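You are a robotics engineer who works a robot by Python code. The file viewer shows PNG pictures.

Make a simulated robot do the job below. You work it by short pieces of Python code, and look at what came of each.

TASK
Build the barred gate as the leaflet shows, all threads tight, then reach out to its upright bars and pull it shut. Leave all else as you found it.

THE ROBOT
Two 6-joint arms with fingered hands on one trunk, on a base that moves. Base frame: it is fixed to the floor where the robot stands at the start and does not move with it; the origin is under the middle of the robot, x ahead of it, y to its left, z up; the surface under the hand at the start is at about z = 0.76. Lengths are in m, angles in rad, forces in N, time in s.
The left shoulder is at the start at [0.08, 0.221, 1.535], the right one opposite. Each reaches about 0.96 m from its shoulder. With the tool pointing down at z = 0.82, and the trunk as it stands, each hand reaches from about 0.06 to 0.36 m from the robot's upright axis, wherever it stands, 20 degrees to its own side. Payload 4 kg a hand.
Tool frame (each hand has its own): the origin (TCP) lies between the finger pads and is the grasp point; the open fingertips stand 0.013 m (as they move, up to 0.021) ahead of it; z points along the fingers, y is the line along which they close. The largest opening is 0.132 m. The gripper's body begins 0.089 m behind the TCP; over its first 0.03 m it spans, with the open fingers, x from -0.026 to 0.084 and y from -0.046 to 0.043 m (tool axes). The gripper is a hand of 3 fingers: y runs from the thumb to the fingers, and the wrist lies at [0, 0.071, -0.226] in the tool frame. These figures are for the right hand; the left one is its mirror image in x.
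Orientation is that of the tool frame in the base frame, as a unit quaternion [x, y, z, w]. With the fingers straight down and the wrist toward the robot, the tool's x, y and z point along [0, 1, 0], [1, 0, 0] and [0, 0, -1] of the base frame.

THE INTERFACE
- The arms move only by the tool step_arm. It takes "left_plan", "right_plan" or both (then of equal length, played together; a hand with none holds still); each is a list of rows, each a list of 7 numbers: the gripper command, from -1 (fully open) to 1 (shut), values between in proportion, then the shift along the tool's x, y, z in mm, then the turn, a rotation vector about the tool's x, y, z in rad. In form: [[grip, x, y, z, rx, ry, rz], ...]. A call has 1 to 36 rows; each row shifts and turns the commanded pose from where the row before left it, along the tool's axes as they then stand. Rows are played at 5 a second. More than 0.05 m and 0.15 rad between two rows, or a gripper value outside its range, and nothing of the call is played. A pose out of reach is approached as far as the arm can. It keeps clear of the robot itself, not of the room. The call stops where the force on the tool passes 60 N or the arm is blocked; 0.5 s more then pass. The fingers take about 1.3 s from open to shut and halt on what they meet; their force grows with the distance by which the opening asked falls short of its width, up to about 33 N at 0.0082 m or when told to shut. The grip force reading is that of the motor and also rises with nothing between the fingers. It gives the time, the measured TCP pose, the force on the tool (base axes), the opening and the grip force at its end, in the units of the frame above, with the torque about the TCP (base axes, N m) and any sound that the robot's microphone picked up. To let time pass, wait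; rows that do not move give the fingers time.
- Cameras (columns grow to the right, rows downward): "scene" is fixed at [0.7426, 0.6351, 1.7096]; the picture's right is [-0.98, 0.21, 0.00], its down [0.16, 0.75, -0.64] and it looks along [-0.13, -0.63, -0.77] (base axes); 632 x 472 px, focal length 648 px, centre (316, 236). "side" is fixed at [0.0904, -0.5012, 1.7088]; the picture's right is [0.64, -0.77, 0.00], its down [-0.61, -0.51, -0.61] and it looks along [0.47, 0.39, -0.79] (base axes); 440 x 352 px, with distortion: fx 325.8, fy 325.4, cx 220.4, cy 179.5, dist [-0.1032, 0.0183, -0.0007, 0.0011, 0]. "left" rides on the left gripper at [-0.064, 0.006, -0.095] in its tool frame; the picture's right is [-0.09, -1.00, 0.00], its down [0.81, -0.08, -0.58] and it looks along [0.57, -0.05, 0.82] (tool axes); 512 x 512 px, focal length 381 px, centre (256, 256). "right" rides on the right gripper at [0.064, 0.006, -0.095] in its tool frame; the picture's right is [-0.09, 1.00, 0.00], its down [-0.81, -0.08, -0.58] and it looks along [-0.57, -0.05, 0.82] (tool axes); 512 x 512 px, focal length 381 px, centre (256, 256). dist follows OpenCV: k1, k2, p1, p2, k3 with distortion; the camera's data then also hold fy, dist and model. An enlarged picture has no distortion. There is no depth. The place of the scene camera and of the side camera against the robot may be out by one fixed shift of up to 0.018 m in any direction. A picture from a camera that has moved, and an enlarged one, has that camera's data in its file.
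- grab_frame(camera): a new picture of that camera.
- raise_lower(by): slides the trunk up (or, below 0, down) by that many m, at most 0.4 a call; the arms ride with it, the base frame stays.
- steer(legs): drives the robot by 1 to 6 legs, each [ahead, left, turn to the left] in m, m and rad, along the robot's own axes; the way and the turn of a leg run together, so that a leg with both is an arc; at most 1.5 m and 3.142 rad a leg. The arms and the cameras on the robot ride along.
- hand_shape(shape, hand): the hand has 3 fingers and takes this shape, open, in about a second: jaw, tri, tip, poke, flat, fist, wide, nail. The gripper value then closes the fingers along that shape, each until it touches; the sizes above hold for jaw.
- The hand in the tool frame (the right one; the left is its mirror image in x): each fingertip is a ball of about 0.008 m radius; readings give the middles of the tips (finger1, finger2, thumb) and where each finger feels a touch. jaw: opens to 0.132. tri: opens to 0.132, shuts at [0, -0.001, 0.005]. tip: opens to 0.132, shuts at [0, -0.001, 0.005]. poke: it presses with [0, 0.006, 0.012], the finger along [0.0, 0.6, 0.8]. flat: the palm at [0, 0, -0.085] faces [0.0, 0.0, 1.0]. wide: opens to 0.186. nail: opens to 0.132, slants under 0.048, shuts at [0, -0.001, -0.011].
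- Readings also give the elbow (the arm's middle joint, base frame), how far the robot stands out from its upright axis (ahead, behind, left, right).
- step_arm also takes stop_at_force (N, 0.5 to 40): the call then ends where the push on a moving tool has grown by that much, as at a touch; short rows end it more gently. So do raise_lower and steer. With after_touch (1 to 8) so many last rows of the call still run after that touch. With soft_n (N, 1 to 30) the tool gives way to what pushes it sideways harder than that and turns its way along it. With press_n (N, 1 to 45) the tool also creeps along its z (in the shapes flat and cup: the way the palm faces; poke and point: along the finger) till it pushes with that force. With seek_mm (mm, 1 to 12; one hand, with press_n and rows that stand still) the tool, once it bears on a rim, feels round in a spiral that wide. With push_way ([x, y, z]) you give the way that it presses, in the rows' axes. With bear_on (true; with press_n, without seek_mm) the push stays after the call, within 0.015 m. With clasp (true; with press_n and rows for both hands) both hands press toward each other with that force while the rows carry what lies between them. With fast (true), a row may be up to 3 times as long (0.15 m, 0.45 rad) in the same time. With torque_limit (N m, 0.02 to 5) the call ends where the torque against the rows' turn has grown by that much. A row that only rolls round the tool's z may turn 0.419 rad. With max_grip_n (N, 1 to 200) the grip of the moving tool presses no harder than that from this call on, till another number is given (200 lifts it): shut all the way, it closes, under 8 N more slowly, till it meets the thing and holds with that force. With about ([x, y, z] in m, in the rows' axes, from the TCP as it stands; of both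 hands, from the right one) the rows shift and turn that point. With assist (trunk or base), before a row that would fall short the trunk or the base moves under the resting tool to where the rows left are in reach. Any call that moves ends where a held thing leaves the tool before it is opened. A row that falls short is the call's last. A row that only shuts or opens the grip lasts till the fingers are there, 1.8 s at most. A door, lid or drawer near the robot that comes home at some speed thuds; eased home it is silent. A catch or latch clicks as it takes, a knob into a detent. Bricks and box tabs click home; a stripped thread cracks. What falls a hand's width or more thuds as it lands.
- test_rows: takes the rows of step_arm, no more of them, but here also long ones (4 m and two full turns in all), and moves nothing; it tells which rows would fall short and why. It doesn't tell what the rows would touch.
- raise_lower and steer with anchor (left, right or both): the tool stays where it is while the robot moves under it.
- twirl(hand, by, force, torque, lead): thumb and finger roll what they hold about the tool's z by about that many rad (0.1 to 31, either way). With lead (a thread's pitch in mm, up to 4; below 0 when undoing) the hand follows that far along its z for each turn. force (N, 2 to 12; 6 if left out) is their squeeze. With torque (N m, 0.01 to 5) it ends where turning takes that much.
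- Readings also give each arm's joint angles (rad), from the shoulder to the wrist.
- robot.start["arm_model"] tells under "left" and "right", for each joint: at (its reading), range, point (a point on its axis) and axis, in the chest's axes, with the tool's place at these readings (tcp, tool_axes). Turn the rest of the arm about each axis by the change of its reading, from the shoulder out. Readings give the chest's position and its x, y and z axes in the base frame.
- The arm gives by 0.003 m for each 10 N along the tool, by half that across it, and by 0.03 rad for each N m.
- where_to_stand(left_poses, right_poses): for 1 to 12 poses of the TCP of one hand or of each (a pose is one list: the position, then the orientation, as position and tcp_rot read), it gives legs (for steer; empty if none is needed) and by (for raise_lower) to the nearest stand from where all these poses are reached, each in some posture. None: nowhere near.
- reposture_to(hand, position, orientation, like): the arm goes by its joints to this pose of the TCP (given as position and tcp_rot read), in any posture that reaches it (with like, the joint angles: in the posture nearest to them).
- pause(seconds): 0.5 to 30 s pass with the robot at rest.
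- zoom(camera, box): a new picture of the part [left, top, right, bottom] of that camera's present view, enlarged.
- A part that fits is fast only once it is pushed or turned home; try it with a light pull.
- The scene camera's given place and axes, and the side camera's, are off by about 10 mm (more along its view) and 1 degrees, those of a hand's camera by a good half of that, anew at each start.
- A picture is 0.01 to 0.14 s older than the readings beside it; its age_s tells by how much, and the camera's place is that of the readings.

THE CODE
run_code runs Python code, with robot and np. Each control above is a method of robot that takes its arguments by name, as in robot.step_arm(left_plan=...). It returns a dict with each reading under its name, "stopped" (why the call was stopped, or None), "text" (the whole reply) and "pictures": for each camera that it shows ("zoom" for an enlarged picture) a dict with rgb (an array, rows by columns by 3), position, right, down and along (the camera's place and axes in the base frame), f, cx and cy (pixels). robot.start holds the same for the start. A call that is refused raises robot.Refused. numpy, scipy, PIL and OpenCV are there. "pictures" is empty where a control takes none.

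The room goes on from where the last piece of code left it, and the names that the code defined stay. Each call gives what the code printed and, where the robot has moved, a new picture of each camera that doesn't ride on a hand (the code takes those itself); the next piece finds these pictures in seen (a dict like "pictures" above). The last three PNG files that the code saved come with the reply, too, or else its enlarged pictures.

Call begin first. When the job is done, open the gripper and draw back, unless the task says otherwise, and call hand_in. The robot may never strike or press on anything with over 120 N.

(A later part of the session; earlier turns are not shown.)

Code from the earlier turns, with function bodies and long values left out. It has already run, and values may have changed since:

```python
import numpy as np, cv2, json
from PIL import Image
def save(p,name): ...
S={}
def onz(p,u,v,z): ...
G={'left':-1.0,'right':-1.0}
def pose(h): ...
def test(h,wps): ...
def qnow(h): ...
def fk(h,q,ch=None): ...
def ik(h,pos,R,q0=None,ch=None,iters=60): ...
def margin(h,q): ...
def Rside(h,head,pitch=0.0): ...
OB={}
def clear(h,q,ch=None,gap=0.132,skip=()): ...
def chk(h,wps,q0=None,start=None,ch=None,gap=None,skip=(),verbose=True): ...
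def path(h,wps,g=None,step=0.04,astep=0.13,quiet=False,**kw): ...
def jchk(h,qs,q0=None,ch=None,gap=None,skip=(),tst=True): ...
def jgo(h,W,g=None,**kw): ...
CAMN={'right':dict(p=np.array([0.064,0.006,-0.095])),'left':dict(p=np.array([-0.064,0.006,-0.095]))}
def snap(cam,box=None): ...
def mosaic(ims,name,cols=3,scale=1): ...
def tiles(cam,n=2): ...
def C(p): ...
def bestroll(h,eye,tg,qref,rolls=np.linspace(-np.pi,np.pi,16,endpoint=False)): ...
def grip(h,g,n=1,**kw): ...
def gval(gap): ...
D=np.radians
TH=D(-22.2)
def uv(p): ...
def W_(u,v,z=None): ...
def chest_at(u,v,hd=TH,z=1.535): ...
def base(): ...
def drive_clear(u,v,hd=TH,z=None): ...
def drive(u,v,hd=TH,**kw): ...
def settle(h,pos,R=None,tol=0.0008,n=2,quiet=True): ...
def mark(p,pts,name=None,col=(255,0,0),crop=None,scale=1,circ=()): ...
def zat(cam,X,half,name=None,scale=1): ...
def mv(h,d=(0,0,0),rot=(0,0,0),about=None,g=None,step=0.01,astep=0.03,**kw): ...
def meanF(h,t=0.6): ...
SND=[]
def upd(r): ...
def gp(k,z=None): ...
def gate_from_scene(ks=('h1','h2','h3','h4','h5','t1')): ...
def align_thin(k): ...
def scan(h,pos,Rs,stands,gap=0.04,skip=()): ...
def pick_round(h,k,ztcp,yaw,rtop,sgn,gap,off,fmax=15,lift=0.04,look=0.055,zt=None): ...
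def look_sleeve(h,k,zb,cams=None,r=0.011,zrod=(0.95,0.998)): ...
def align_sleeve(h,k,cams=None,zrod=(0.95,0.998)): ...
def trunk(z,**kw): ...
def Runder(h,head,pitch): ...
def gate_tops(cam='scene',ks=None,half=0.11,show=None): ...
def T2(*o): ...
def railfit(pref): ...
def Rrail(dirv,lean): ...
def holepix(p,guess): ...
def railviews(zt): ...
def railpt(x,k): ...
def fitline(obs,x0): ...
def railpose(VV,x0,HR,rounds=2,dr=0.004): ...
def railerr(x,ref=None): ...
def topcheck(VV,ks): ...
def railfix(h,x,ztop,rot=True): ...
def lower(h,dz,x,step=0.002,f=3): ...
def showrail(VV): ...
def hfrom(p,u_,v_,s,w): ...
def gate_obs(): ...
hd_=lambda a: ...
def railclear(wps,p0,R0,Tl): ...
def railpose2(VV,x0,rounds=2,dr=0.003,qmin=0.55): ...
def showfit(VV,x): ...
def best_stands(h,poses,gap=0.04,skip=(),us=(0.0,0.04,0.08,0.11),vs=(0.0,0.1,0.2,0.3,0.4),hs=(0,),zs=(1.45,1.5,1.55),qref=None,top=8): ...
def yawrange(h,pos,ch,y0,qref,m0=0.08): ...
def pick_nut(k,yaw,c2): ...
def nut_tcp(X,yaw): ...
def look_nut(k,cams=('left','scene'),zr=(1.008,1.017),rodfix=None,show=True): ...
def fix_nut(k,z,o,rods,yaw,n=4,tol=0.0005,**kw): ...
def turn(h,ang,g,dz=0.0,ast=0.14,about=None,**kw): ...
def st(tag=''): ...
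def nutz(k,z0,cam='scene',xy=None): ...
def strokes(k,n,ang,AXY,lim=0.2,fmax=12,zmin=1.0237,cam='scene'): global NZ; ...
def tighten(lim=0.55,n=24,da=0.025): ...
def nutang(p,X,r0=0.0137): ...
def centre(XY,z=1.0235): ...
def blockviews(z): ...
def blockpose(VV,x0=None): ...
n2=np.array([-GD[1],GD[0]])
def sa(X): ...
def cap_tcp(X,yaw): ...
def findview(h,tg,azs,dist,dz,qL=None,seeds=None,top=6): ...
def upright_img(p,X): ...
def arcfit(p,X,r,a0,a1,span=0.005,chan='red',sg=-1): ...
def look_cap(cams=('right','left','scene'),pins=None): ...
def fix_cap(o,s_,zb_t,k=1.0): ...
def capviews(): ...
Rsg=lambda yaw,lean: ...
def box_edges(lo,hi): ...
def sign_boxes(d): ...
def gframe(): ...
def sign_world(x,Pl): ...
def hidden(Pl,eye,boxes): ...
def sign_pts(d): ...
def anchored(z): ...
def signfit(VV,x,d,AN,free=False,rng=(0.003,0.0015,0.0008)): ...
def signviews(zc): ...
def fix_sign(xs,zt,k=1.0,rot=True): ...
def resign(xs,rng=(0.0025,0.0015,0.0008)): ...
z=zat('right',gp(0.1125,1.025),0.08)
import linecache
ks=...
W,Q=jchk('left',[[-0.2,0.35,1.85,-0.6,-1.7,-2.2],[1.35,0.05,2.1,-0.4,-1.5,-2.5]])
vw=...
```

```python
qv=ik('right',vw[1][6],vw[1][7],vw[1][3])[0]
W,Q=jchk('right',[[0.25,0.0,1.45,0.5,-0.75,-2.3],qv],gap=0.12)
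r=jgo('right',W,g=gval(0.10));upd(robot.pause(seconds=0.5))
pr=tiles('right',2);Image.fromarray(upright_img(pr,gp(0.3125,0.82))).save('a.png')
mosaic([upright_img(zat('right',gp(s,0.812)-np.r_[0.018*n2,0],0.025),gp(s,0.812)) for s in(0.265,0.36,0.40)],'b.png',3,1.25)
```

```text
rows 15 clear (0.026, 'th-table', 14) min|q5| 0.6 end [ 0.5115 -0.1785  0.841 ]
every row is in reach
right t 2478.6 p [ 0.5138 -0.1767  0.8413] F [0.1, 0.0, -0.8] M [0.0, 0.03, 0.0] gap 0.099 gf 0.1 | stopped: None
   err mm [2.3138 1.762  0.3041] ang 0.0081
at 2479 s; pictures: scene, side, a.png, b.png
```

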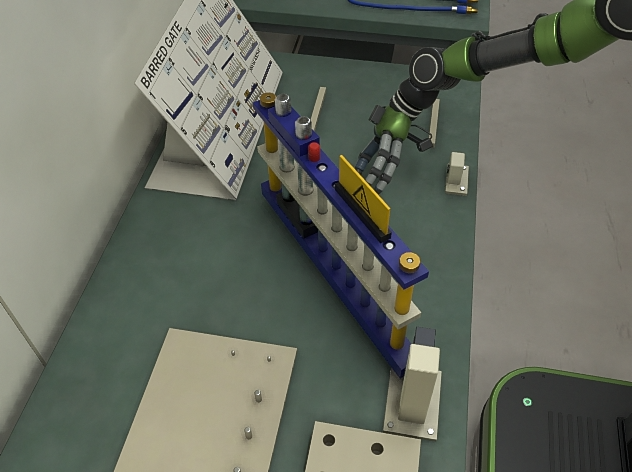

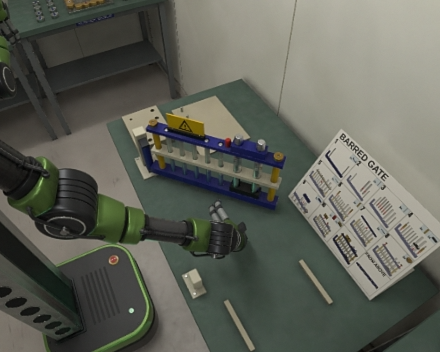

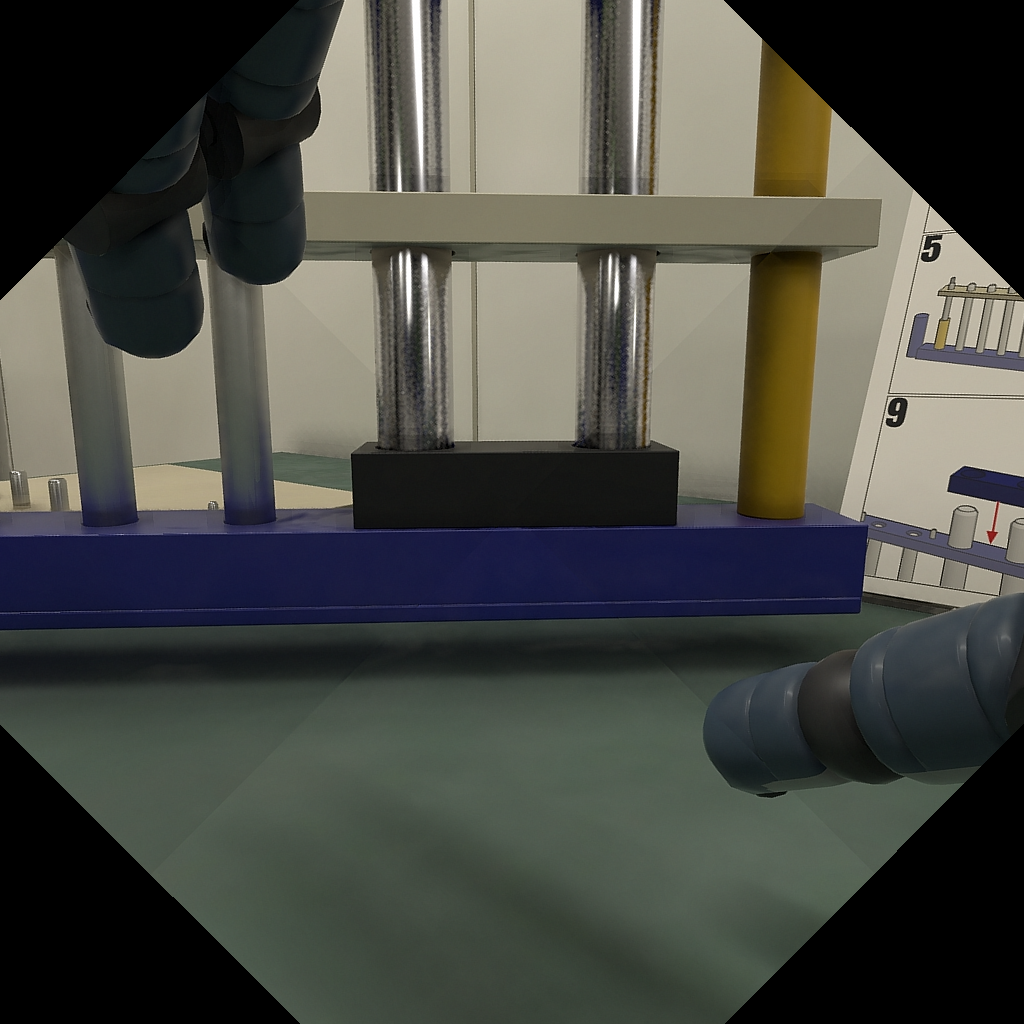

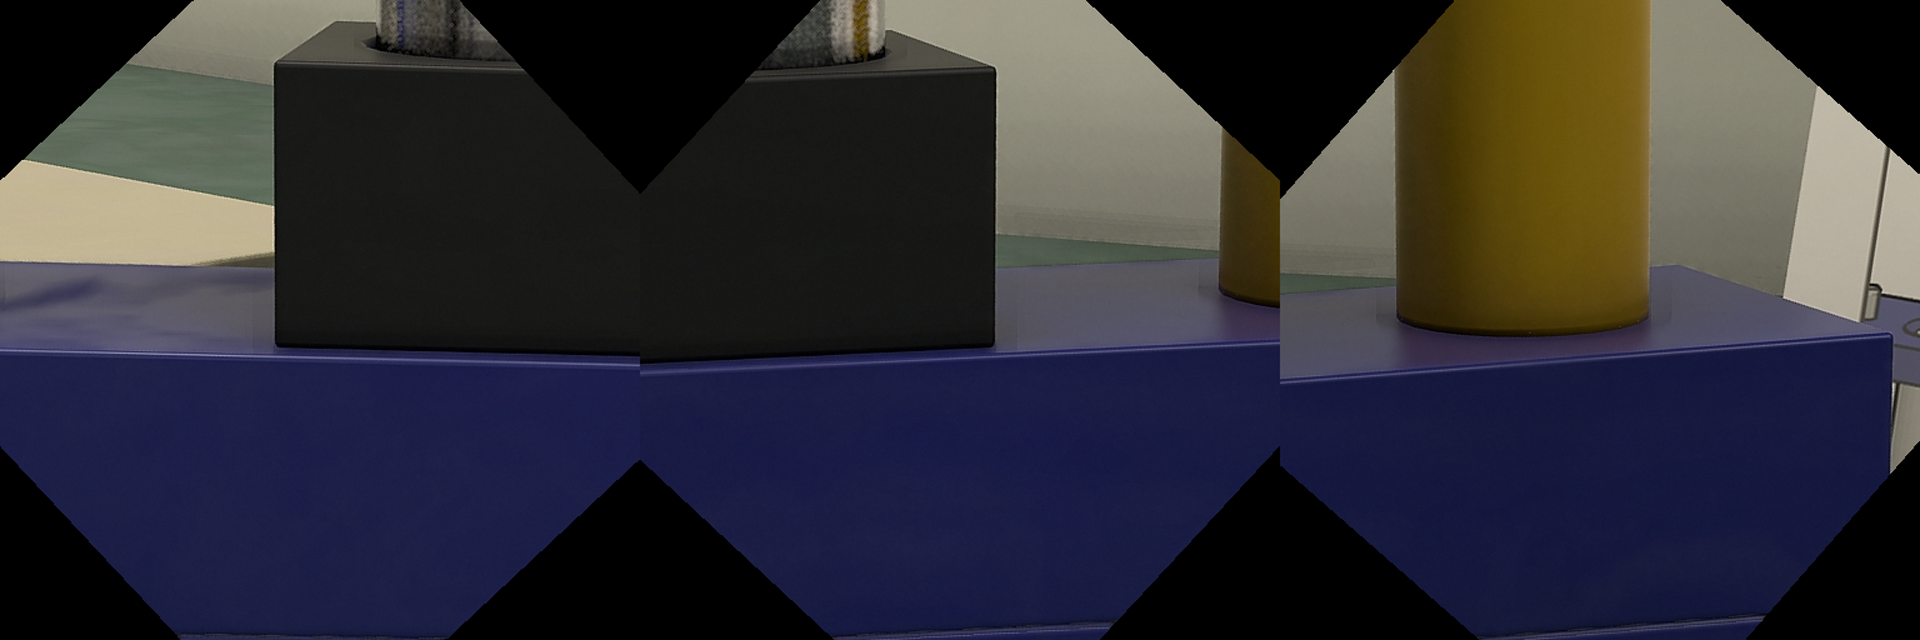

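```python
GO,GD=gate_tops(ks=('h1','h5'));n2=np.array([-GD[1],GD[0]]);gate_obs()
GN=np.arctan2(GD[1],GD[0])+np.pi/2
for pitch in(45,50,55):
    RP=Runder('right',GN,D(pitch));low=min(([0.012,0.008,0.005],[-0.012,0.008,0.005]),key=lambda t:RP.apply(t)[2])
    tpP=gp(0.3125,0.835+0.008)+np.r_[-0.010*n2,0]-RP.apply(low)+RP.apply([0,0.008,0])*0.5
    w=[(tpP+np.r_[-0.07*n2,0.03],RP),(tpP+[0,0,0.008],RP),(tpP,RP)]
    print(pitch,tpP);o=chk('right',w,gap=0.0,skip=('gblk','rail'))
```

```text
gate [0.5426 0.1512] -70.79292817006971 n 2 res [-0.1  0.3  0.1 -0.3]
45 [ 0.6419 -0.1493  0.855 ]
  err 0.0001 margin 0.68 jump 0.24 minq5 0.20 clear (0.036, 'f-mid') q [ 0.05  0.14  1.04 -0.39 -0.2  -1.71]
  err 0.0001 margin 0.54 jump 0.47 minq5 0.16 clear (-0.016, 'f-mid') q [-0.06  0.41  0.57 -1.62 -0.17 -0.41]
  err 0.0001 margin 0.42 jump 0.37 minq5 0.19 clear (-0.014, 'f-gt1') q [-0.06  0.46  0.45 -1.99 -0.19 -0.03]
50 [ 0.6429 -0.149   0.8545]
  err 0.0001 margin 0.69 jump 0.17 minq5 0.32 clear (0.035, 'f-mid') q [ 0.02  0.16  1.06 -0.44 -0.32 -1.7 ]
  err 0.0001 margin 0.56 jump 0.30 minq5 0.24 clear (-0.017, 'f-mid') q [-0.08  0.42  0.6  -1.17 -0.24 -0.9 ]
  err 0.0001 margin 0.46 jump 0.25 minq5 0.22 clear (-0.016, 'f-gt1') q [-0.08  0.46  0.5  -1.42 -0.22 -0.65]
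55 [ 0.6438 -0.1487  0.854 ]
  err 0.0000 margin 0.71 jump 0.14 minq5 0.42 clear (0.034, 'f-mid') q [-0.01  0.18  1.07 -0.49 -0.42 -1.71]
  err 0.0000 margin 0.56 jump 0.21 minq5 0.32 clear (-0.02, 'f-mid') q [-0.1   0.44  0.6  -0.99 -0.32 -1.13]
  err 0.0001 margin 0.46 jump 0.17 minq5 0.29 clear (-0.017, 'f-mid') q [-0.1   0.48  0.5  -1.15 -0.29 -0.95]
at 2479 s; pictures: 2791_zoom.png
```

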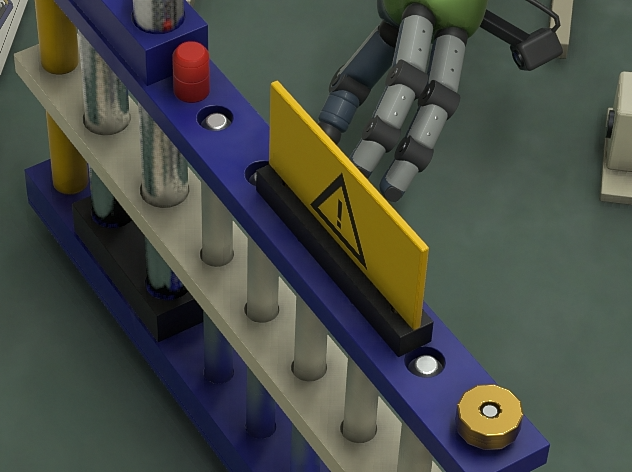

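```python
r=mv('right',np.r_[-0.04*n2,0.09],step=0.02,quiet=True)
upd(robot.hand_shape(shape='poke',hand='right'));print(S['right_fingertips'],S['right_finger_gap']);G['right']=-1
HG=GO-0.0485*GD;print(HG,uv(HG))
def gate_pose(hd,s=0.28,z=0.948,back=0.0,pitch=18,under=False):
    d=hd_(hd);n=np.array([-d[1],d[0]]);R=(Runder if under else Rside)('right',D(hd+90),D(pitch))
    return np.r_[HG+(s+0.0485)*d-back*n,z]-R.apply([0,0,0.005]),R
for under in(False,True):
  for pitch in(15,25):
    print('under',under,'pitch',pitch)
    for qr in([0,0,1.8,1.0,-0.9,-0.8],[0,0,1.8,-1.0,-0.9,-0.8],[0,0,1.8,0,-0.9,1.5]):
        res=best_stands('right',[gate_pose(-71,back=0.1,pitch=pitch,under=under)]+[gate_pose(a,pitch=pitch,under=under) for a in(-71,-81,-91,-101,-113)]+[gate_pose(-113,back=0.09,pitch=pitch,under=under)],gap=0.04,skip=[k for k in OB if k not in('catch','post')],us=(-0.3,-0.22,-0.14,-0.06),vs=(0.1,0.25,0.4),zs=(1.25,1.35,1.45,1.55),qref=np.array(qr),top=2)
save(snap('right'),'a.png')
```

```text
[[0.0119, 0.0125, -0.02], [-0.0121, 0.0127, -0.0206], [0.0003, 0.0258, -0.0117]] 0.0001
[0.5266 0.197 ] [0.4132 0.3814]
under False pitch 15
   (0.24, (-0.22, 0.1, 0, 1.25), 0.24, (0.039, 'upper-table'), array([ 0.02,  0.56,  1.27,  1.35, -1.51,  0.46]), array([-0.43, -0.26,  2.33,  0.39, -0.74,  1.39]))
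   (0.19, (-0.22, 0.25, 0, 1.25), 0.19, (0.038, 'upper-table'), array([ 0.27,  0.63,  1.15,  1.4 , -1.74,  0.36]), array([ 0.18, -0.32,  2.37,  1.02, -1.09,  0.87]))
   (0.24, (-0.22, 0.1, 0, 1.25), 0.24, (0.039, 'upper-table'), array([ 0.02,  0.56,  1.27,  1.35, -1.51,  0.46]), array([-0.43, -0.26,  2.33,  0.39, -0.74,  1.39]))
   (0.19, (-0.22, 0.25, 0, 1.25), 0.19, (0.038, 'upper-table'), array([ 0.27,  0.63,  1.15,  1.4 , -1.74,  0.36]), array([ 0.18, -0.32,  2.37,  1.02, -1.09,  0.87]))
   (0.24, (-0.22, 0.1, 0, 1.25), 0.24, (0.039, 'upper-table'), array([ 0.02,  0.56,  1.27,  1.35, -1.51,  0.46]), array([-0.43, -0.26,  2.33,  0.39, -0.74,  1.39]))
   (0.19, (-0.22, 0.25, 0, 1.25), 0.19, (0.038, 'upper-table'), array([ 0.27,  0.63,  1.16,  1.4 , -1.74,  0.36]), array([ 0.18, -0.32,  2.37,  1.02, -1.09,  0.87]))
under False pitch 25
   (0.19, (-0.22, 0.1, 0, 1.25), 0.19, (0.039, 'upper-table'), array([ 0.  ,  0.62,  1.29,  1.23, -1.59,  0.65]), array([-0.41, -0.18,  2.38,  0.36, -1.01,  1.56]))
   (0.14, (-0.22, 0.25, 0, 1.25), 0.14, (0.041, 'upper-table'), array([ 0.25,  0.67,  1.19,  1.29, -1.8 ,  0.53]), array([ 0.17, -0.23,  2.42,  0.88, -1.28,  1.14]))
   (0.19, (-0.22, 0.1, 0, 1.25), 0.19, (0.039, 'upper-table'), array([ 0.  ,  0.62,  1.29,  1.23, -1.59,  0.65]), array([-0.41, -0.18,  2.38,  0.36, -1.01,  1.56]))
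   (0.14, (-0.22, 0.25, 0, 1.25), 0.14, (0.041, 'upper-table'), array([ 0.25,  0.67,  1.19,  1.29, -1.8 ,  0.53]), array([ 0.17, -0.23,  2.42,  0.88, -1.28,  1.14]))
   (0.19, (-0.22, 0.1, 0, 1.25), 0.19, (0.039, 'upper-table'), array([ 0.  ,  0.62,  1.29,  1.23, -1.59,  0.65]), array([-0.41, -0.18,  2.38,  0.36, -1.01,  1.56]))
   (0.14, (-0.22, 0.25, 0, 1.25), 0.14, (0.041, 'upper-table'), array([ 0.25,  0.67,  1.19,  1.29, -1.8 ,  0.53]), array([ 0.17, -0.23,  2.42,  0.88, -1.28,  1.14]))
under True pitch 15
   (0.48, (-0.22, 0.25, 0, 1.35), 0.48, (0.1, 'cam-catch'), array([ 0.11,  0.27,  1.43,  0.33, -0.35, -2.08]), array([-0.4 , -0.34,  2.08, -1.27, -1.19, -0.46]))
   (0.42, (-0.3, 0.25, 0, 1.25), 0.42, (0.039, 'upper-table'), array([ 0.1 ,  0.53,  1.32,  0.2 , -0.5 , -1.94]), array([-0.31, -0.06,  2.14, -1.11, -1.22, -0.82]))
   (0.48, (-0.22, 0.25, 0, 1.35), 0.48, (0.1, 'cam-catch'), array([ 0.11,  0.27,  1.43,  0.33, -0.35, -2.08]), array([-0.4 , -0.34,  2.08, -1.27, -1.19, -0.46]))
   (0.42, (-0.3, 0.25, 0, 1.25), 0.42, (0.039, 'upper-table'), array([ 0.1 ,  0.53,  1.32,  0.2 , -0.5 , -1.94]), array([-0.31, -0.06,  2.14, -1.11, -1.22, -0.82]))
under True pitch 25
   (np.float64(0.44), (-0.22, 0.25, 0, 1.45), np.float64(0.44), (0.112, 'cam-catch'), array([ 0.09,  0.32,  1.19,  0.22, -0.27, -2.1 ]), array([-0.38, -0.3 ,  1.87, -1.21, -1.17, -0.45]))
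   (0.41, (-0.22, 0.25, 0, 1.35), 0.41, (0.112, 'cam-catch'), array([ 0.09,  0.31,  1.49,  0.11, -0.56, -1.98]), array([-0.38, -0.29,  2.16, -1.11, -1.29, -0.73]))
   (np.float64(0.44), (-0.22, 0.25, 0, 1.45), np.float64(0.44), (0.112, 'cam-catch'), array([ 0.09,  0.32,  1.19,  0.22, -0.27, -2.1 ]), array([-0.38, -0.3 ,  1.87, -1.21, -1.17, -0.45]))
   (0.41, (-0.22, 0.25, 0, 1.35), 0.41, (0.112, 'cam-catch'), array([ 0.09,  0.31,  1.49,  0.11, -0.56, -1.98]), array([-0.38, -0.29,  2.16, -1.11, -1.29, -0.73]))
at 2482 s; pictures: scene, side, a.png
```

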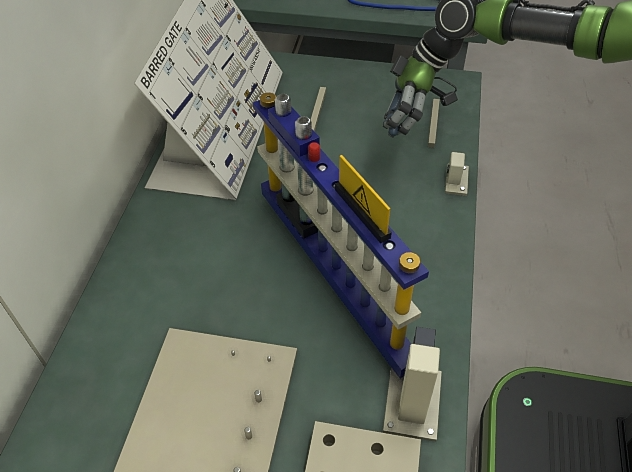

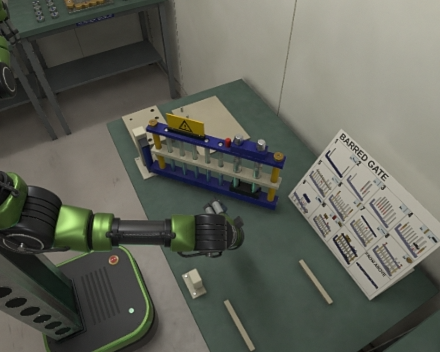

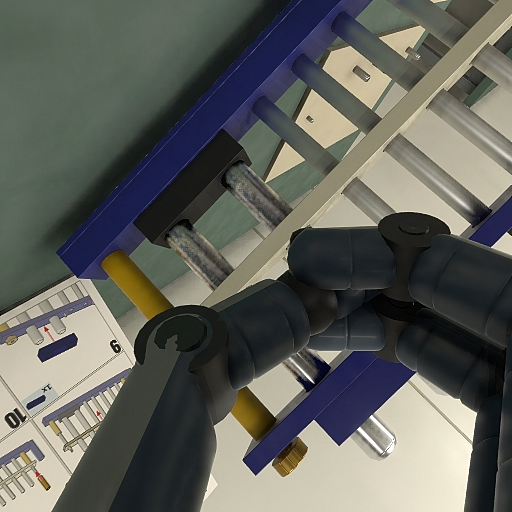

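```python
r=upd(robot.pause(seconds=1.5));print(S['right_fingertips'],S['right_shape'],S['right_grasp_force'],S['right_touch'])
print(r['text'][:1500])
p=pose('right')[0];mosaic([zat('scene',p+[0,0,0.02],0.07),zat('side',p+[0,0,0.02],0.07),snap('right')],'a.png')
```

```text
[[0.0118, 0.0137, -0.0222], [-0.0124, 0.0142, -0.0218], [0.0, 0.0277, -0.0134]] poke 0.1 None
t: 2483.7
left_position: [0.4405, 0.7978, 1.1377]
left_tcp_rot: [0.997, 0.047, 0.049, -0.024]
left_force: [-0.3, -0.3, 0.9]
left_mean force: [-0.3, -0.11, 0.05]
left_moment: [0.01, -0.03, 0.01]
left_finger_gap: 0.0303
left_grasp_force: 0.1
left_shape: jaw
left_fingertips: [[-0.0121, 0.0236, 0.0052], [0.0124, 0.0226, 0.0062], [-0.0001, -0.0236, 0.0043]]
left_joint angles: [1.365, 0.049, 0.0, 2.108, -0.384, -1.501, -2.515]
left_elbow: [0.2484, 0.461, 1.2033]
right_position: [0.476, -0.1913, 0.9324]
right_tcp_rot: [0.051, 0.881, 0.349, 0.316]
right_force: [-1.0, -0.9, -0.3]
right_mean force: [0.01, -0.05, 0.01]
right_moment: [0.0, 0.01, 0.01]
right_finger_gap: 0.0001
right_grasp_force: 0.1
right_shape: poke
right_fingertips: [[0.0118, 0.0137, -0.0222], [-0.0124, 0.0142, -0.0218], [0.0, 0.0277, -0.0134]]
right_joint angles: [0.384, 0.077, 0.0, 1.311, 0.436, -0.983, -2.192]
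right_elbow: [0.0945, -0.0363, 1.2053]
trunk travel left (down, up): [-0.827, 0.013]
robot x, y, heading: [0.0589, 0.2446, -0.396]
stands out: [0.564, 0.29, 0.718, 0.429]
chest position: [0.0623, 0.244, 1.5728]
chest axes: [[0.923, -0.3847, -0.0013], [0.3847, 0.923, -0.0005], [0.0014, -0.0001, 1.0]]
at 2484 s; pictures: scene, side, a.png
```

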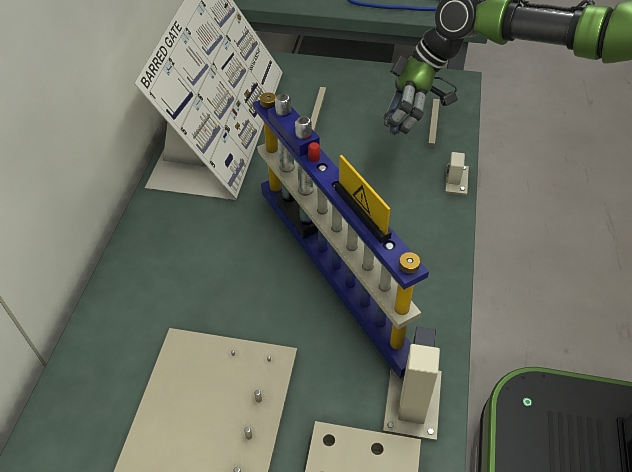

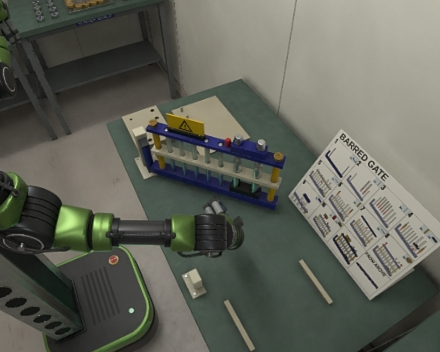

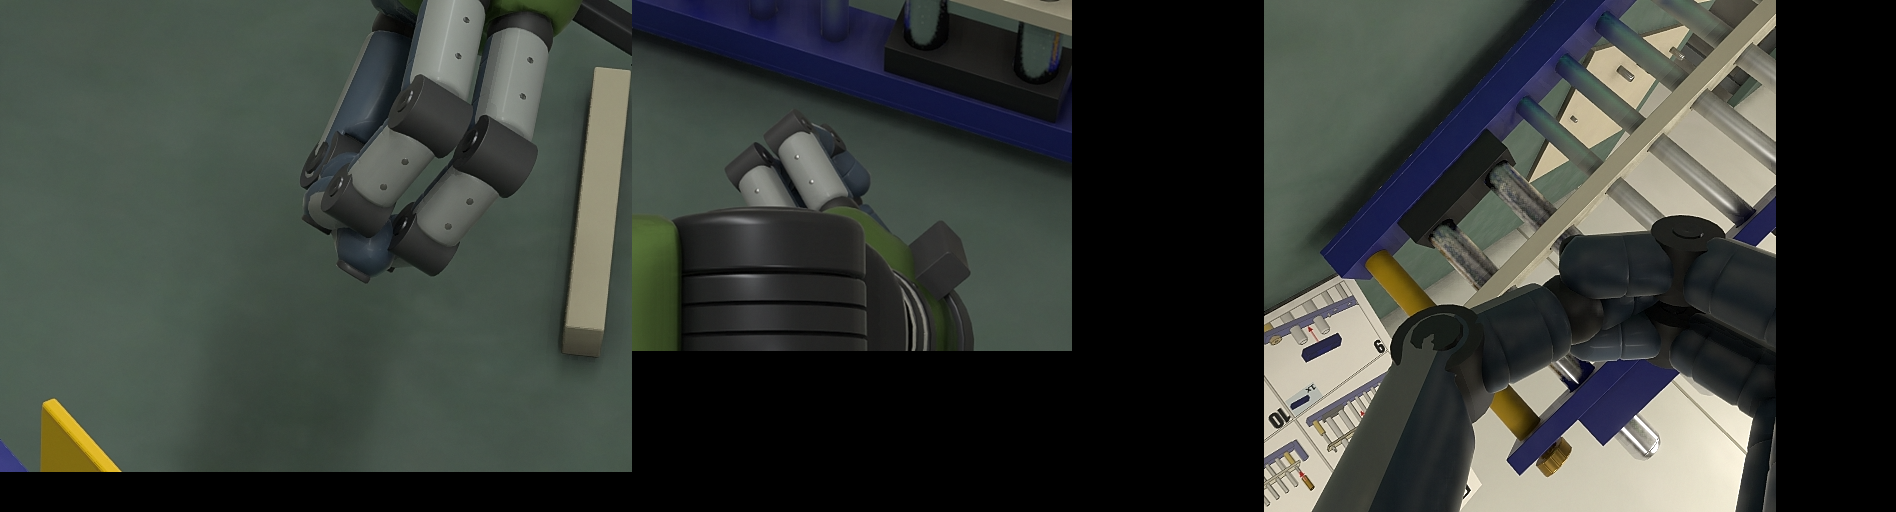

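```python
grip('right',-1,n=4);upd(robot.pause(seconds=1.5));print(S['right_fingertips'],S['right_shape'],S['right_grasp_force'],S['right_touch'])
p=pose('right')[0];mosaic([zat('scene',p+[0,0,0.02],0.07),zat('side',p+[0,0,0.02],0.07),snap('right')],'a.png')
```

```text
right t 2484.6 p [ 0.476  -0.1913  0.9324] F [-0.4, 0.0, -0.1] M [0.01, 0.0, -0.01] gap 0.0001 gf 0.1 | stopped: None
[[0.0118, 0.0137, -0.0222], [-0.0124, 0.0142, -0.0218], [0.0, 0.0277, -0.0134]] poke 0.0 None
at 2486 s; pictures: scene, side, a.png
```

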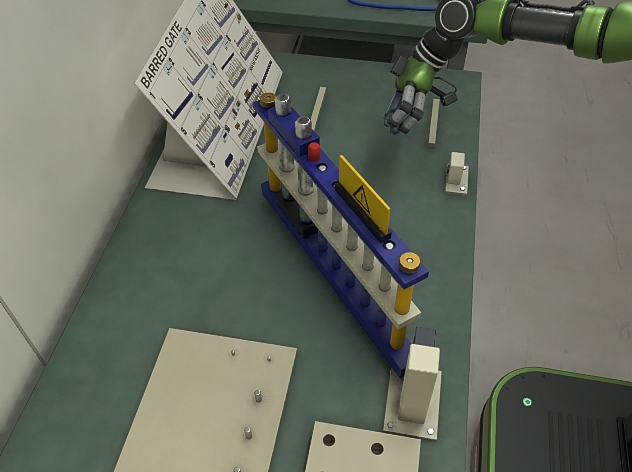

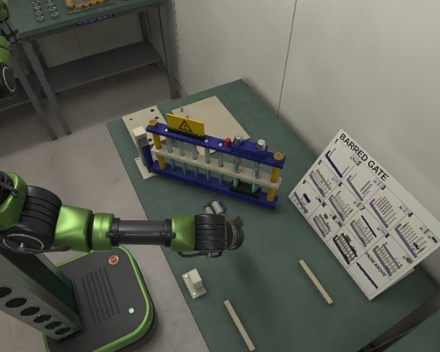

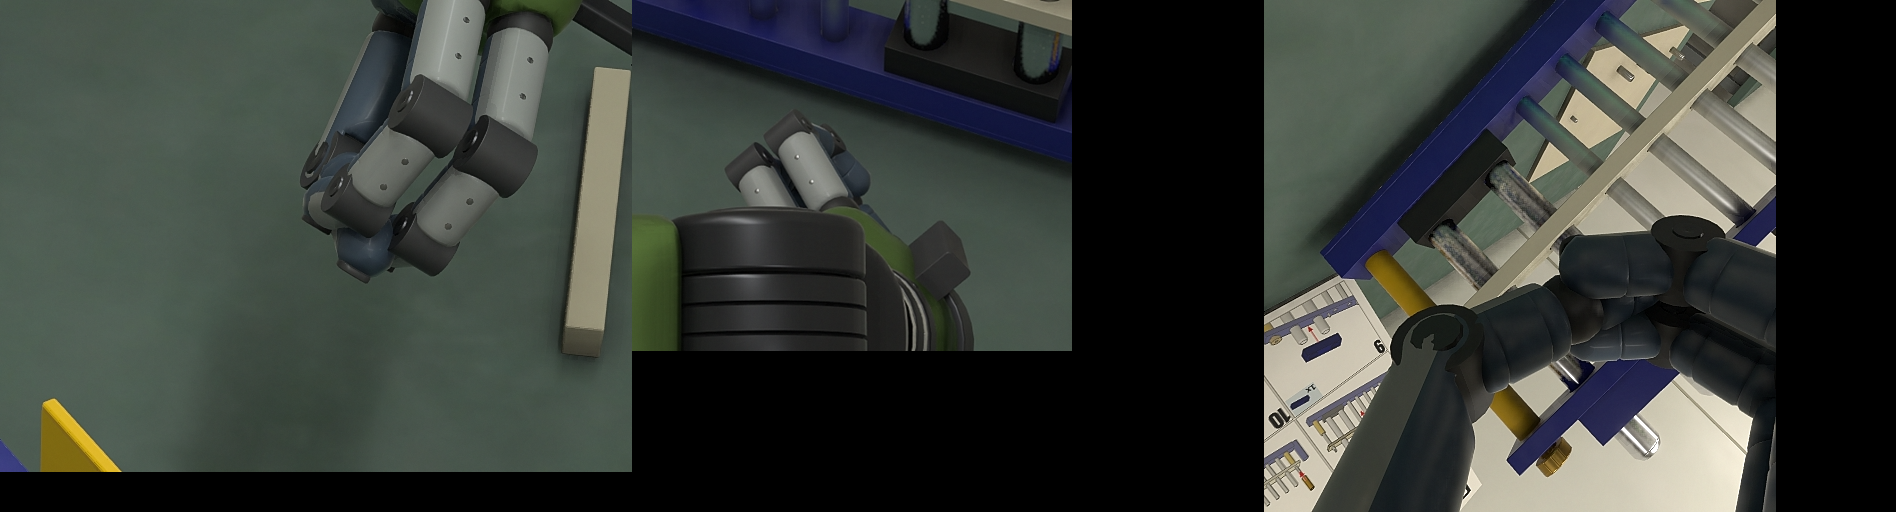

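```python
upd(robot.hand_shape(shape='jaw',hand='right'));G['right']=-1;upd(robot.pause(seconds=1.0));print(S['right_fingertips'])
grip('right',gval(0.048),n=2);print(S['right_fingertips'])
b=base();eye=np.r_[pose('left')[0][:2]+[-0.05,0.0],1.28];tg=W_(-0.55,0.3,0.0)
br=bestroll('left',eye,tg,qnow('left'));print(br)
pl=snap('left');save(pl,'a.png');print(C(pl)['along'],[np.round(uv(onz(C(pl),a,b_,0)),2) for a,b_ in((0,0),(511,0),(256,256),(256,400))])
```

```text
[[0.0117, 0.0738, 0.0061], [-0.0121, 0.0747, 0.0049], [0.0003, -0.0758, 0.0035]]
right t 2490.1 p [ 0.476  -0.1913  0.9324] F [-0.6, -0.6, -0.4] M [-0.01, -0.01, -0.03] gap 0.0464 gf 0.1 | stopped: None
[[0.0125, 0.0321, 0.0056], [-0.0123, 0.0322, 0.0058], [-0.0001, -0.0323, 0.0038]]
None
[ 0.648   0.1452 -0.7476] [array([0.52, 0.42]), array([-0.21,  1.58]), array([0.94, 1.49]), array([1.98, 2.15])]
at 2490 s; pictures: scene, side, a.png
```

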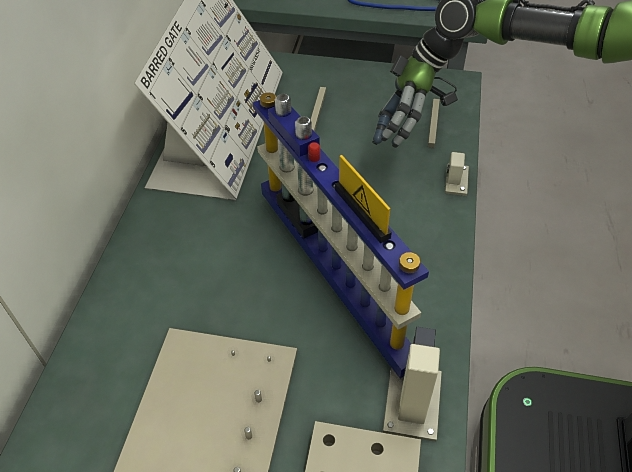

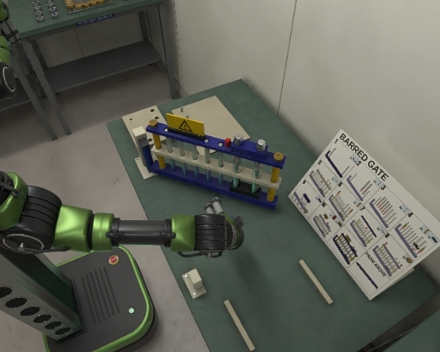

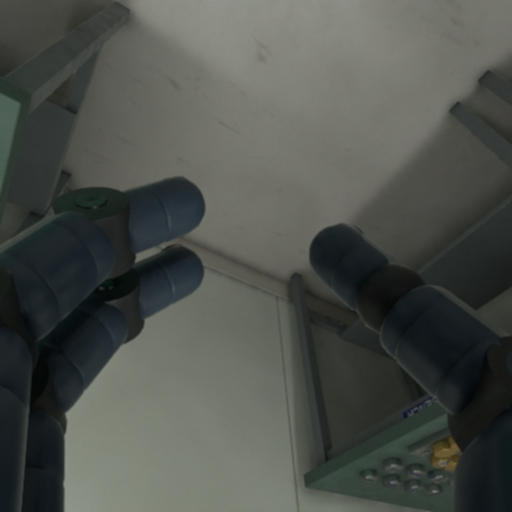

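```python
qL=qnow('left');tg=W_(-0.5,0.3,0.0);best=[]
for q4 in np.arange(-1.6,1.61,0.2):
  for q5 in(-1.9,-1.6,-1.3,-1.0):
    for q6 in np.arange(-2.8,2.81,0.2):
        q=np.r_[1.5,0.05,2.0,q4,q5,q6];p,R=fk('left',q)[:2]
        if margin('left',q)<0.1:continue
        eye=p+R@CAMN['left']['p'];a=R@CAMN['left']['R'].apply([0,0,1]);d=tg-eye;ang=np.degrees(np.arccos(a@d/np.linalg.norm(d)))
        if ang<25:best.append((np.abs(q-qL).sum(),ang,q,uv(p),p[2]))
best.sort(key=lambda t:t[0]);print(best[:2])
W,Q=jchk('left',[best[0][2]]);print(min(uv(w[0])[1] for w in W),max(uv(w[0])[1] for w in W))
```

```text
[(np.float64(1.544), np.float64(24.807969070525452), array([ 1.5 ,  0.05,  2.  , -1.  , -1.9 , -2.8 ]), array([-0.0671,  0.7777]), np.float64(1.14610183939312)), (np.float64(1.744), np.float64(19.60346142850087), array([ 1.5 ,  0.05,  2.  , -1.2 , -1.9 , -2.8 ]), array([-0.0898,  0.7661]), np.float64(1.1718540396330615))]
rows 8 clear (0.349, 'f-table', 3) min|q5| 1.55 end [0.2317 0.7455 1.1461]
every row is in reach
0.7777415449891378 0.8942036844689097
at 2490 s; pictures: scene, side
```

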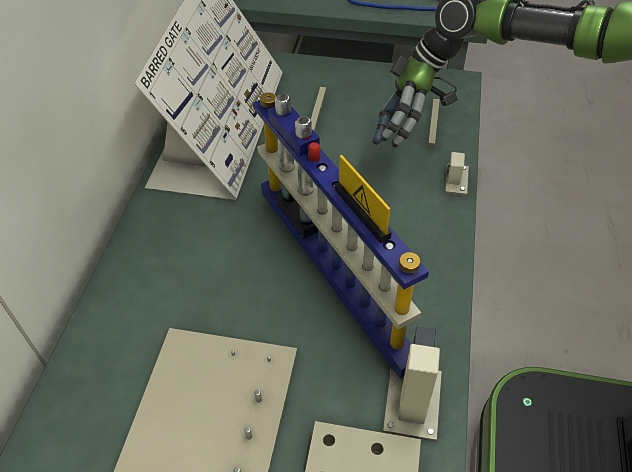

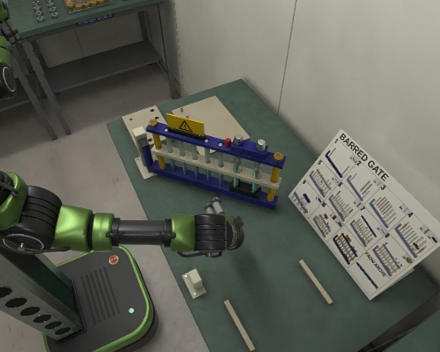

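```python
W,Q=jchk('left',[[1.5,0.05,2.0,-1.4,-1.85,-2.8]]);r=jgo('left',W,g=-1);upd(robot.pause(seconds=0.5))
pl=snap('left');mark(pl,[W_(u_,v_,0.0) for u_ in(-0.35,-0.55) for v_ in(0,0.25,0.5)],'a.png',scale=1.5);
```

```text
rows 12 clear (0.356, 'upper-post', 0) min|q5| 1.53 end [0.1831 0.7476 1.204 ]
every row is in reach
left t 2493.8 p [0.1822 0.7466 1.2001] F [0.2, -1.0, 0.2] M [-0.01, 0.0, -0.03] gap 0.1311 gf 0.0 | stopped: None
   err mm [-0.9397 -1.0199 -3.9051] ang 0.0055
at 2494 s; pictures: scene, side, a.png
```

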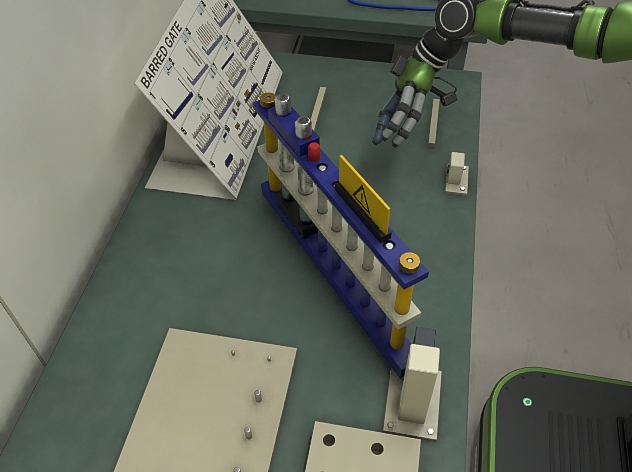

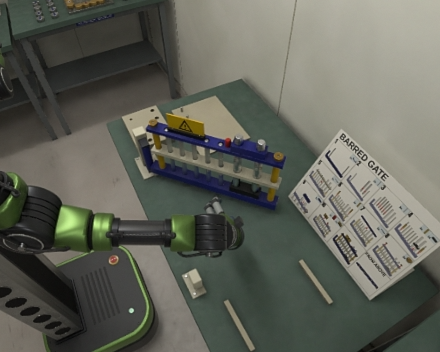

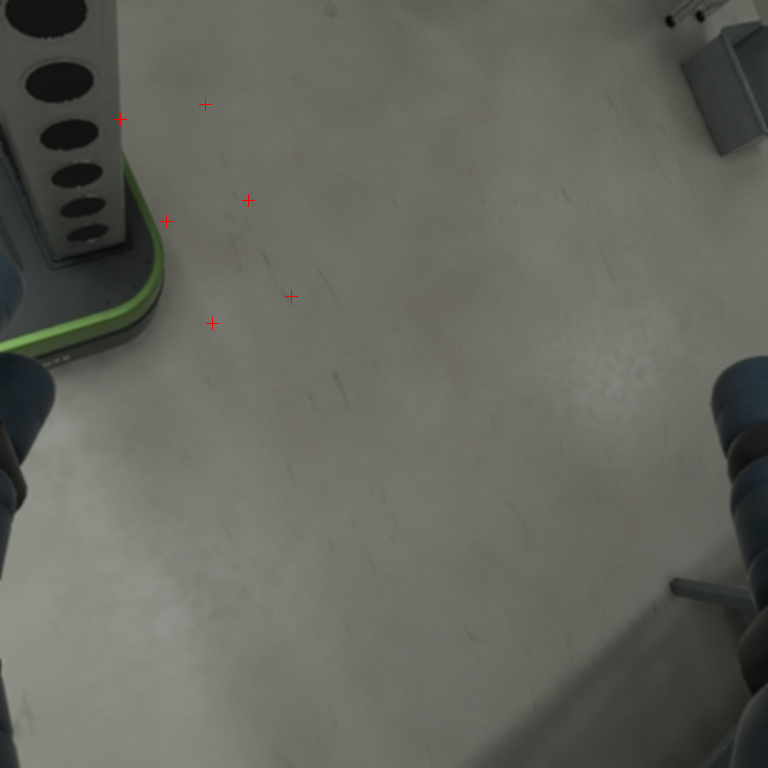

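```python
HD0=np.degrees(np.arctan2(GD[1],GD[0]));PIT=25
def press_pose(back=0.0,up=0.0):
    p,R=gate_pose(HD0,0.28,0.8345+0.008+up,back+0.009,PIT,True);return p,R
poses=[press_pose(0.08,0.02),press_pose(0,0.01),press_pose()]+[gate_pose(HD0,back=0.08,pitch=PIT,under=True)]+[gate_pose(a,pitch=PIT,under=True) for a in(HD0,-81,-91,-101,-113)]+[gate_pose(-113,back=0.08,pitch=PIT,under=True)]
sk=[k for k in OB if k not in('catch','post')];out=[]
for u_ in(-0.28,-0.24,-0.2,-0.16):
  for v_ in(0.15,0.22,0.3,0.38):
    for z in(1.27,1.32,1.37):
        ch=chest_at(u_,v_,TH,z);q=np.array([0.1,0.3,1.4,0.1,-0.6,-2.0]);m=9;c=(9,);m5=9;m2=9;ok=True
        for p_,R_ in poses:
            q,e=ik('right',p_,R_,q,ch)
            if e>1e-3 or q[4]>0:ok=False;break
            m=min(m,margin('right',q));c=min(c,clear('right',q,ch,0.048,sk));m5=min(m5,-q[4]);m2=min(m2,q[1])
        if ok:out.append((round(min(m,m5,c[0]*10,(m2+0.4)*3),2),(u_,v_,z),round(m,2),round(m5,2),round(m2,2),c))
out.sort(reverse=True);[print(o_) for o_ in out[:6]];
```

```text
(np.float64(0.37), (-0.24, 0.15, 1.27), 0.41, np.float64(0.37), np.float64(-0.01), (0.045, 'cam-table'))
(0.34, (-0.2, 0.15, 1.27), 0.34, np.float64(0.46), np.float64(-0.09), (0.045, 'cam-table'))
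(0.33, (-0.16, 0.15, 1.32), 0.33, np.float64(0.4), np.float64(-0.23), (0.045, 'cam-table'))
(np.float64(0.33), (-0.2, 0.15, 1.32), 0.41, np.float64(0.33), np.float64(-0.15), (0.045, 'cam-table'))
(0.33, (-0.24, 0.22, 1.27), 0.33, np.float64(0.34), np.float64(-0.1), (0.045, 'cam-table'))
(np.float64(0.28), (-0.16, 0.15, 1.37), 0.38, np.float64(0.28), np.float64(-0.26), (0.045, 'cam-table'))
at 2494 s; pictures: none, as the robot has not moved
```

```python
print(drive_clear(-0.2,0.17));drive(-0.2,0.17)
b=uv(base());ch=chest_at(b[0],b[1],base()[2],1.29)
p_,R_=gate_pose(HD0,z=0.96,back=0.15,pitch=PIT,under=True);qs,e=ik('right',p_,R_,np.array([0.1,0.1,1.8,0.1,-0.8,-2.0]),ch);print(qs,e)
W,Q=jchk('right',[qs]);r=jgo('right',W)
print(drive_clear(b[0],b[1],base()[2],1.29));trunk(1.29)
w=[press_pose(0.09,0.03),press_pose(0.04,0.012),press_pose(0,0.01),press_pose()]
o=chk('right',w,skip=('gblk','rail'));print(test('right',w)['text'].split('\n')[0])
```

```text
(0.062, 'th-catch', 'right')
base [-0.1205  0.2341 -0.391 ] [-0.2     0.1712] stopped None
[-0.007   0.2057  1.8481 -0.0362 -0.8161 -1.8288] 3.131115286031184e-07
rows 12 clear (0.083, 'th-catch', 0) min|q5| 0.82 end [ 0.4852 -0.1639  1.2451]
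every row is in reach
right t 2500.2 p [ 0.4843 -0.1643  1.2464] F [-0.3, 0.2, 0.4] M [-0.02, 0.01, -0.03] gap 0.047 gf 0.1 | stopped: None
   err mm [-0.9193 -0.4238  1.3277] ang 0.006
(0.082, 'upper-table', 'left')
chest [-0.1169, 0.233, 1.2919] None
  err 0.0000 margin 0.76 jump 0.07 minq5 0.54 clear (0.067, 'cam-catch') q [-0.08  0.26  1.51 -0.18 -0.54 -1.67]
  err 0.0000 margin 1.13 jump 0.08 minq5 0.45 clear (0.026, 'f-mid') q [-0.14  0.37  1.29 -0.35 -0.45 -1.5 ]
  err 0.0000 margin 1.08 jump 0.06 minq5 0.41 clear (0.001, 'f-mid') q [-0.18  0.48  1.12 -0.49 -0.41 -1.35]
  err 0.0000 margin 1.05 jump 0.04 minq5 0.38 clear (0.004, 'f-gh5') q [-0.18  0.49  1.08 -0.52 -0.38 -1.31]
every row is in reach
at 2504 s; pictures: scene, side
```

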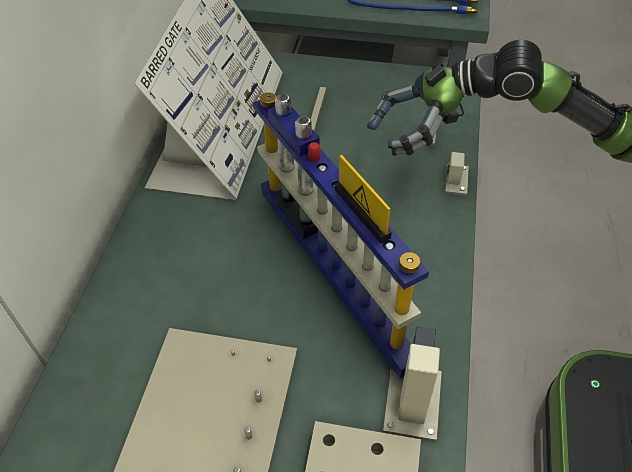

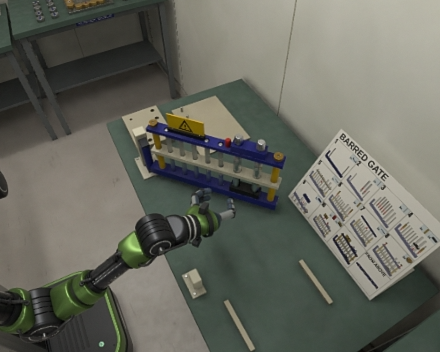

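```python
r=path('right',[press_pose(0.09,0.03),press_pose(0.04,0.008)],step=0.015);settle('right',*press_pose(0.04,0.008))
r=path('right',[press_pose(0,0.007)],step=0.004,stop_at_force=2)
p,R=pose('right');print([sa(p+R.apply(t)) for t in S['right_fingertips']],S['right_touch'])
mosaic([snap('right')['rgb'][::-1,::-1],zat('side',gp(0.29,0.85),0.08),zat('scene',gp(0.29,0.85),0.08)],'a.png')
```

```text
right t 2506.9 p [ 0.5852 -0.1279  0.8528] F [0.4, -0.4, -0.1] M [0.02, 0.02, -0.01] gap 0.047 gf 0.0 | stopped: None
   err mm [1.0426 2.929  0.1869] ang 0.003
settled err [-0.7 -0.3 -0.1] [-0.0046 -0.0052 -0.0053]
right t 2510.8 p [ 0.622  -0.1177  0.8513] F [0.0, -0.2, 0.6] M [0.01, 0.01, -0.03] gap 0.047 gf 0.1 | stopped: None
   err mm [ 0.0691 -0.0303 -0.3131] ang 0.0051
[array([247.9, -13.8, 837.7]), array([247.9,  -3.1, 860.1]), array([312.3,  -9.9, 849.7])] None
at 2511 s; pictures: scene, side, a.png
```

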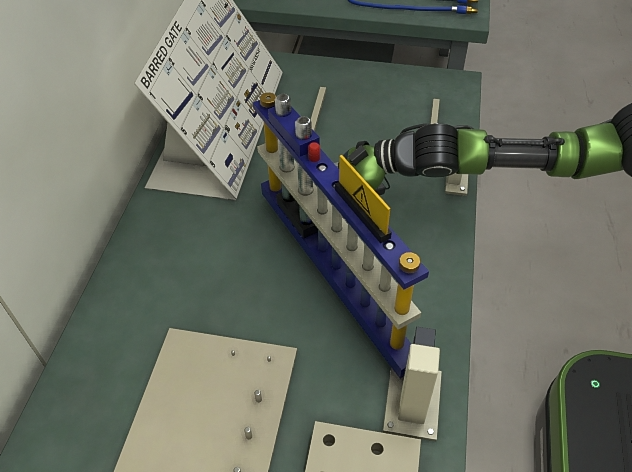

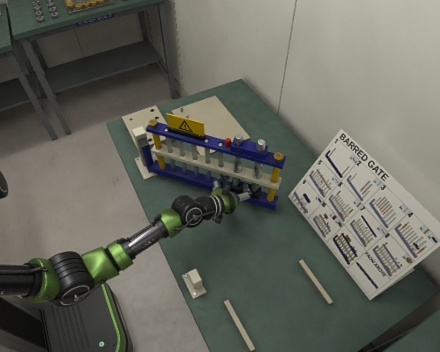

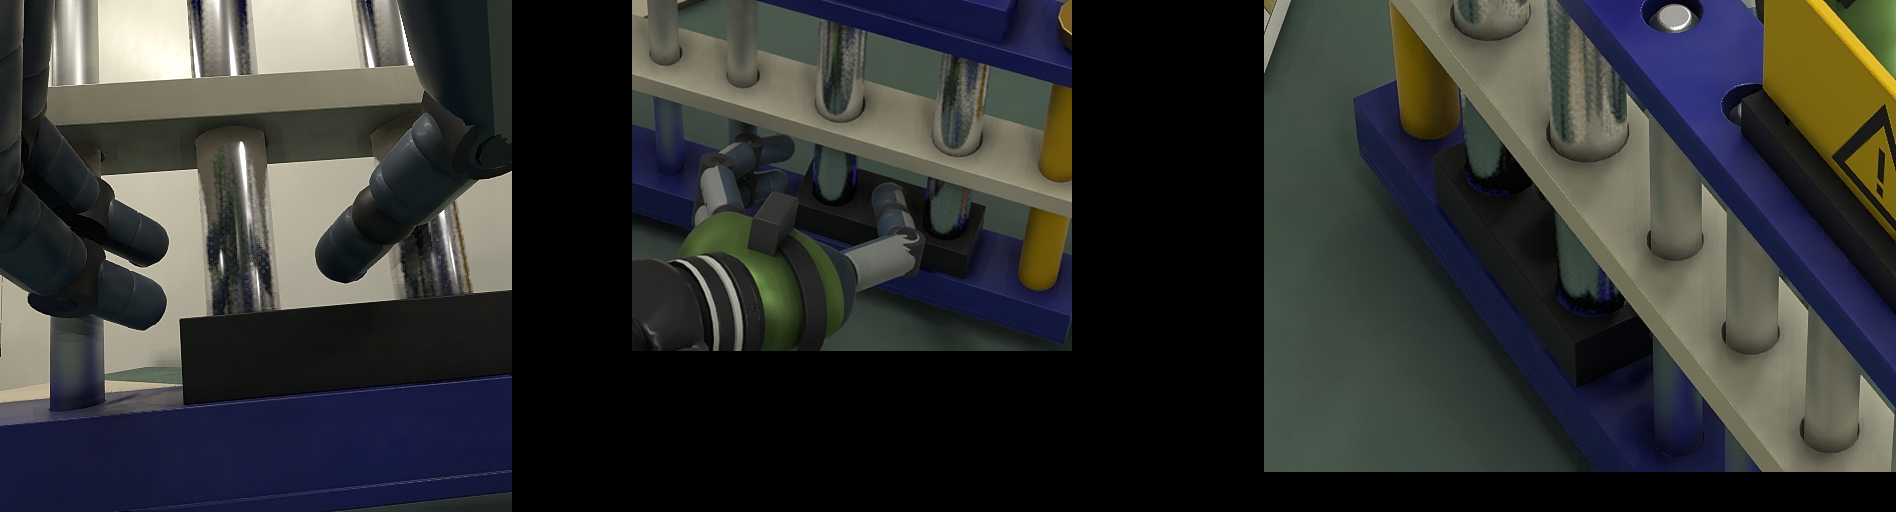

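```python
r=mv('right',[0,0,-0.02],step=0.001,stop_at_force=12);print(meanF('right'),S['right_touch'])
p,R=pose('right');print([sa(p+R.apply(t)) for t in S['right_fingertips']])
a=snap('right')['rgb'][::-1,::-1]
mosaic([a,zat('side',gp(0.29,0.85),0.08)],'a.png')
```

```text
right t 2514.9 p [ 0.6224 -0.1185  0.8451] F [-0.1, -0.1, 2.2] M [-0.08, -0.06, 0.02] gap 0.0479 gf 0.0 | stopped: stopped in row 18 (right hand): the force on the tool changed by as much as was asked; the commanded pose now lies on the row's line, as far along as the tool got
[0.39 0.53 2.43] [None, None, [0.0047, -0.0369, 0.015]]
[array([248.8, -14.2, 830.8]), array([248.5,  -3.6, 853.2]), array([314.4,  -8.6, 841.7])]
at 2516 s; pictures: scene, side, a.png
```

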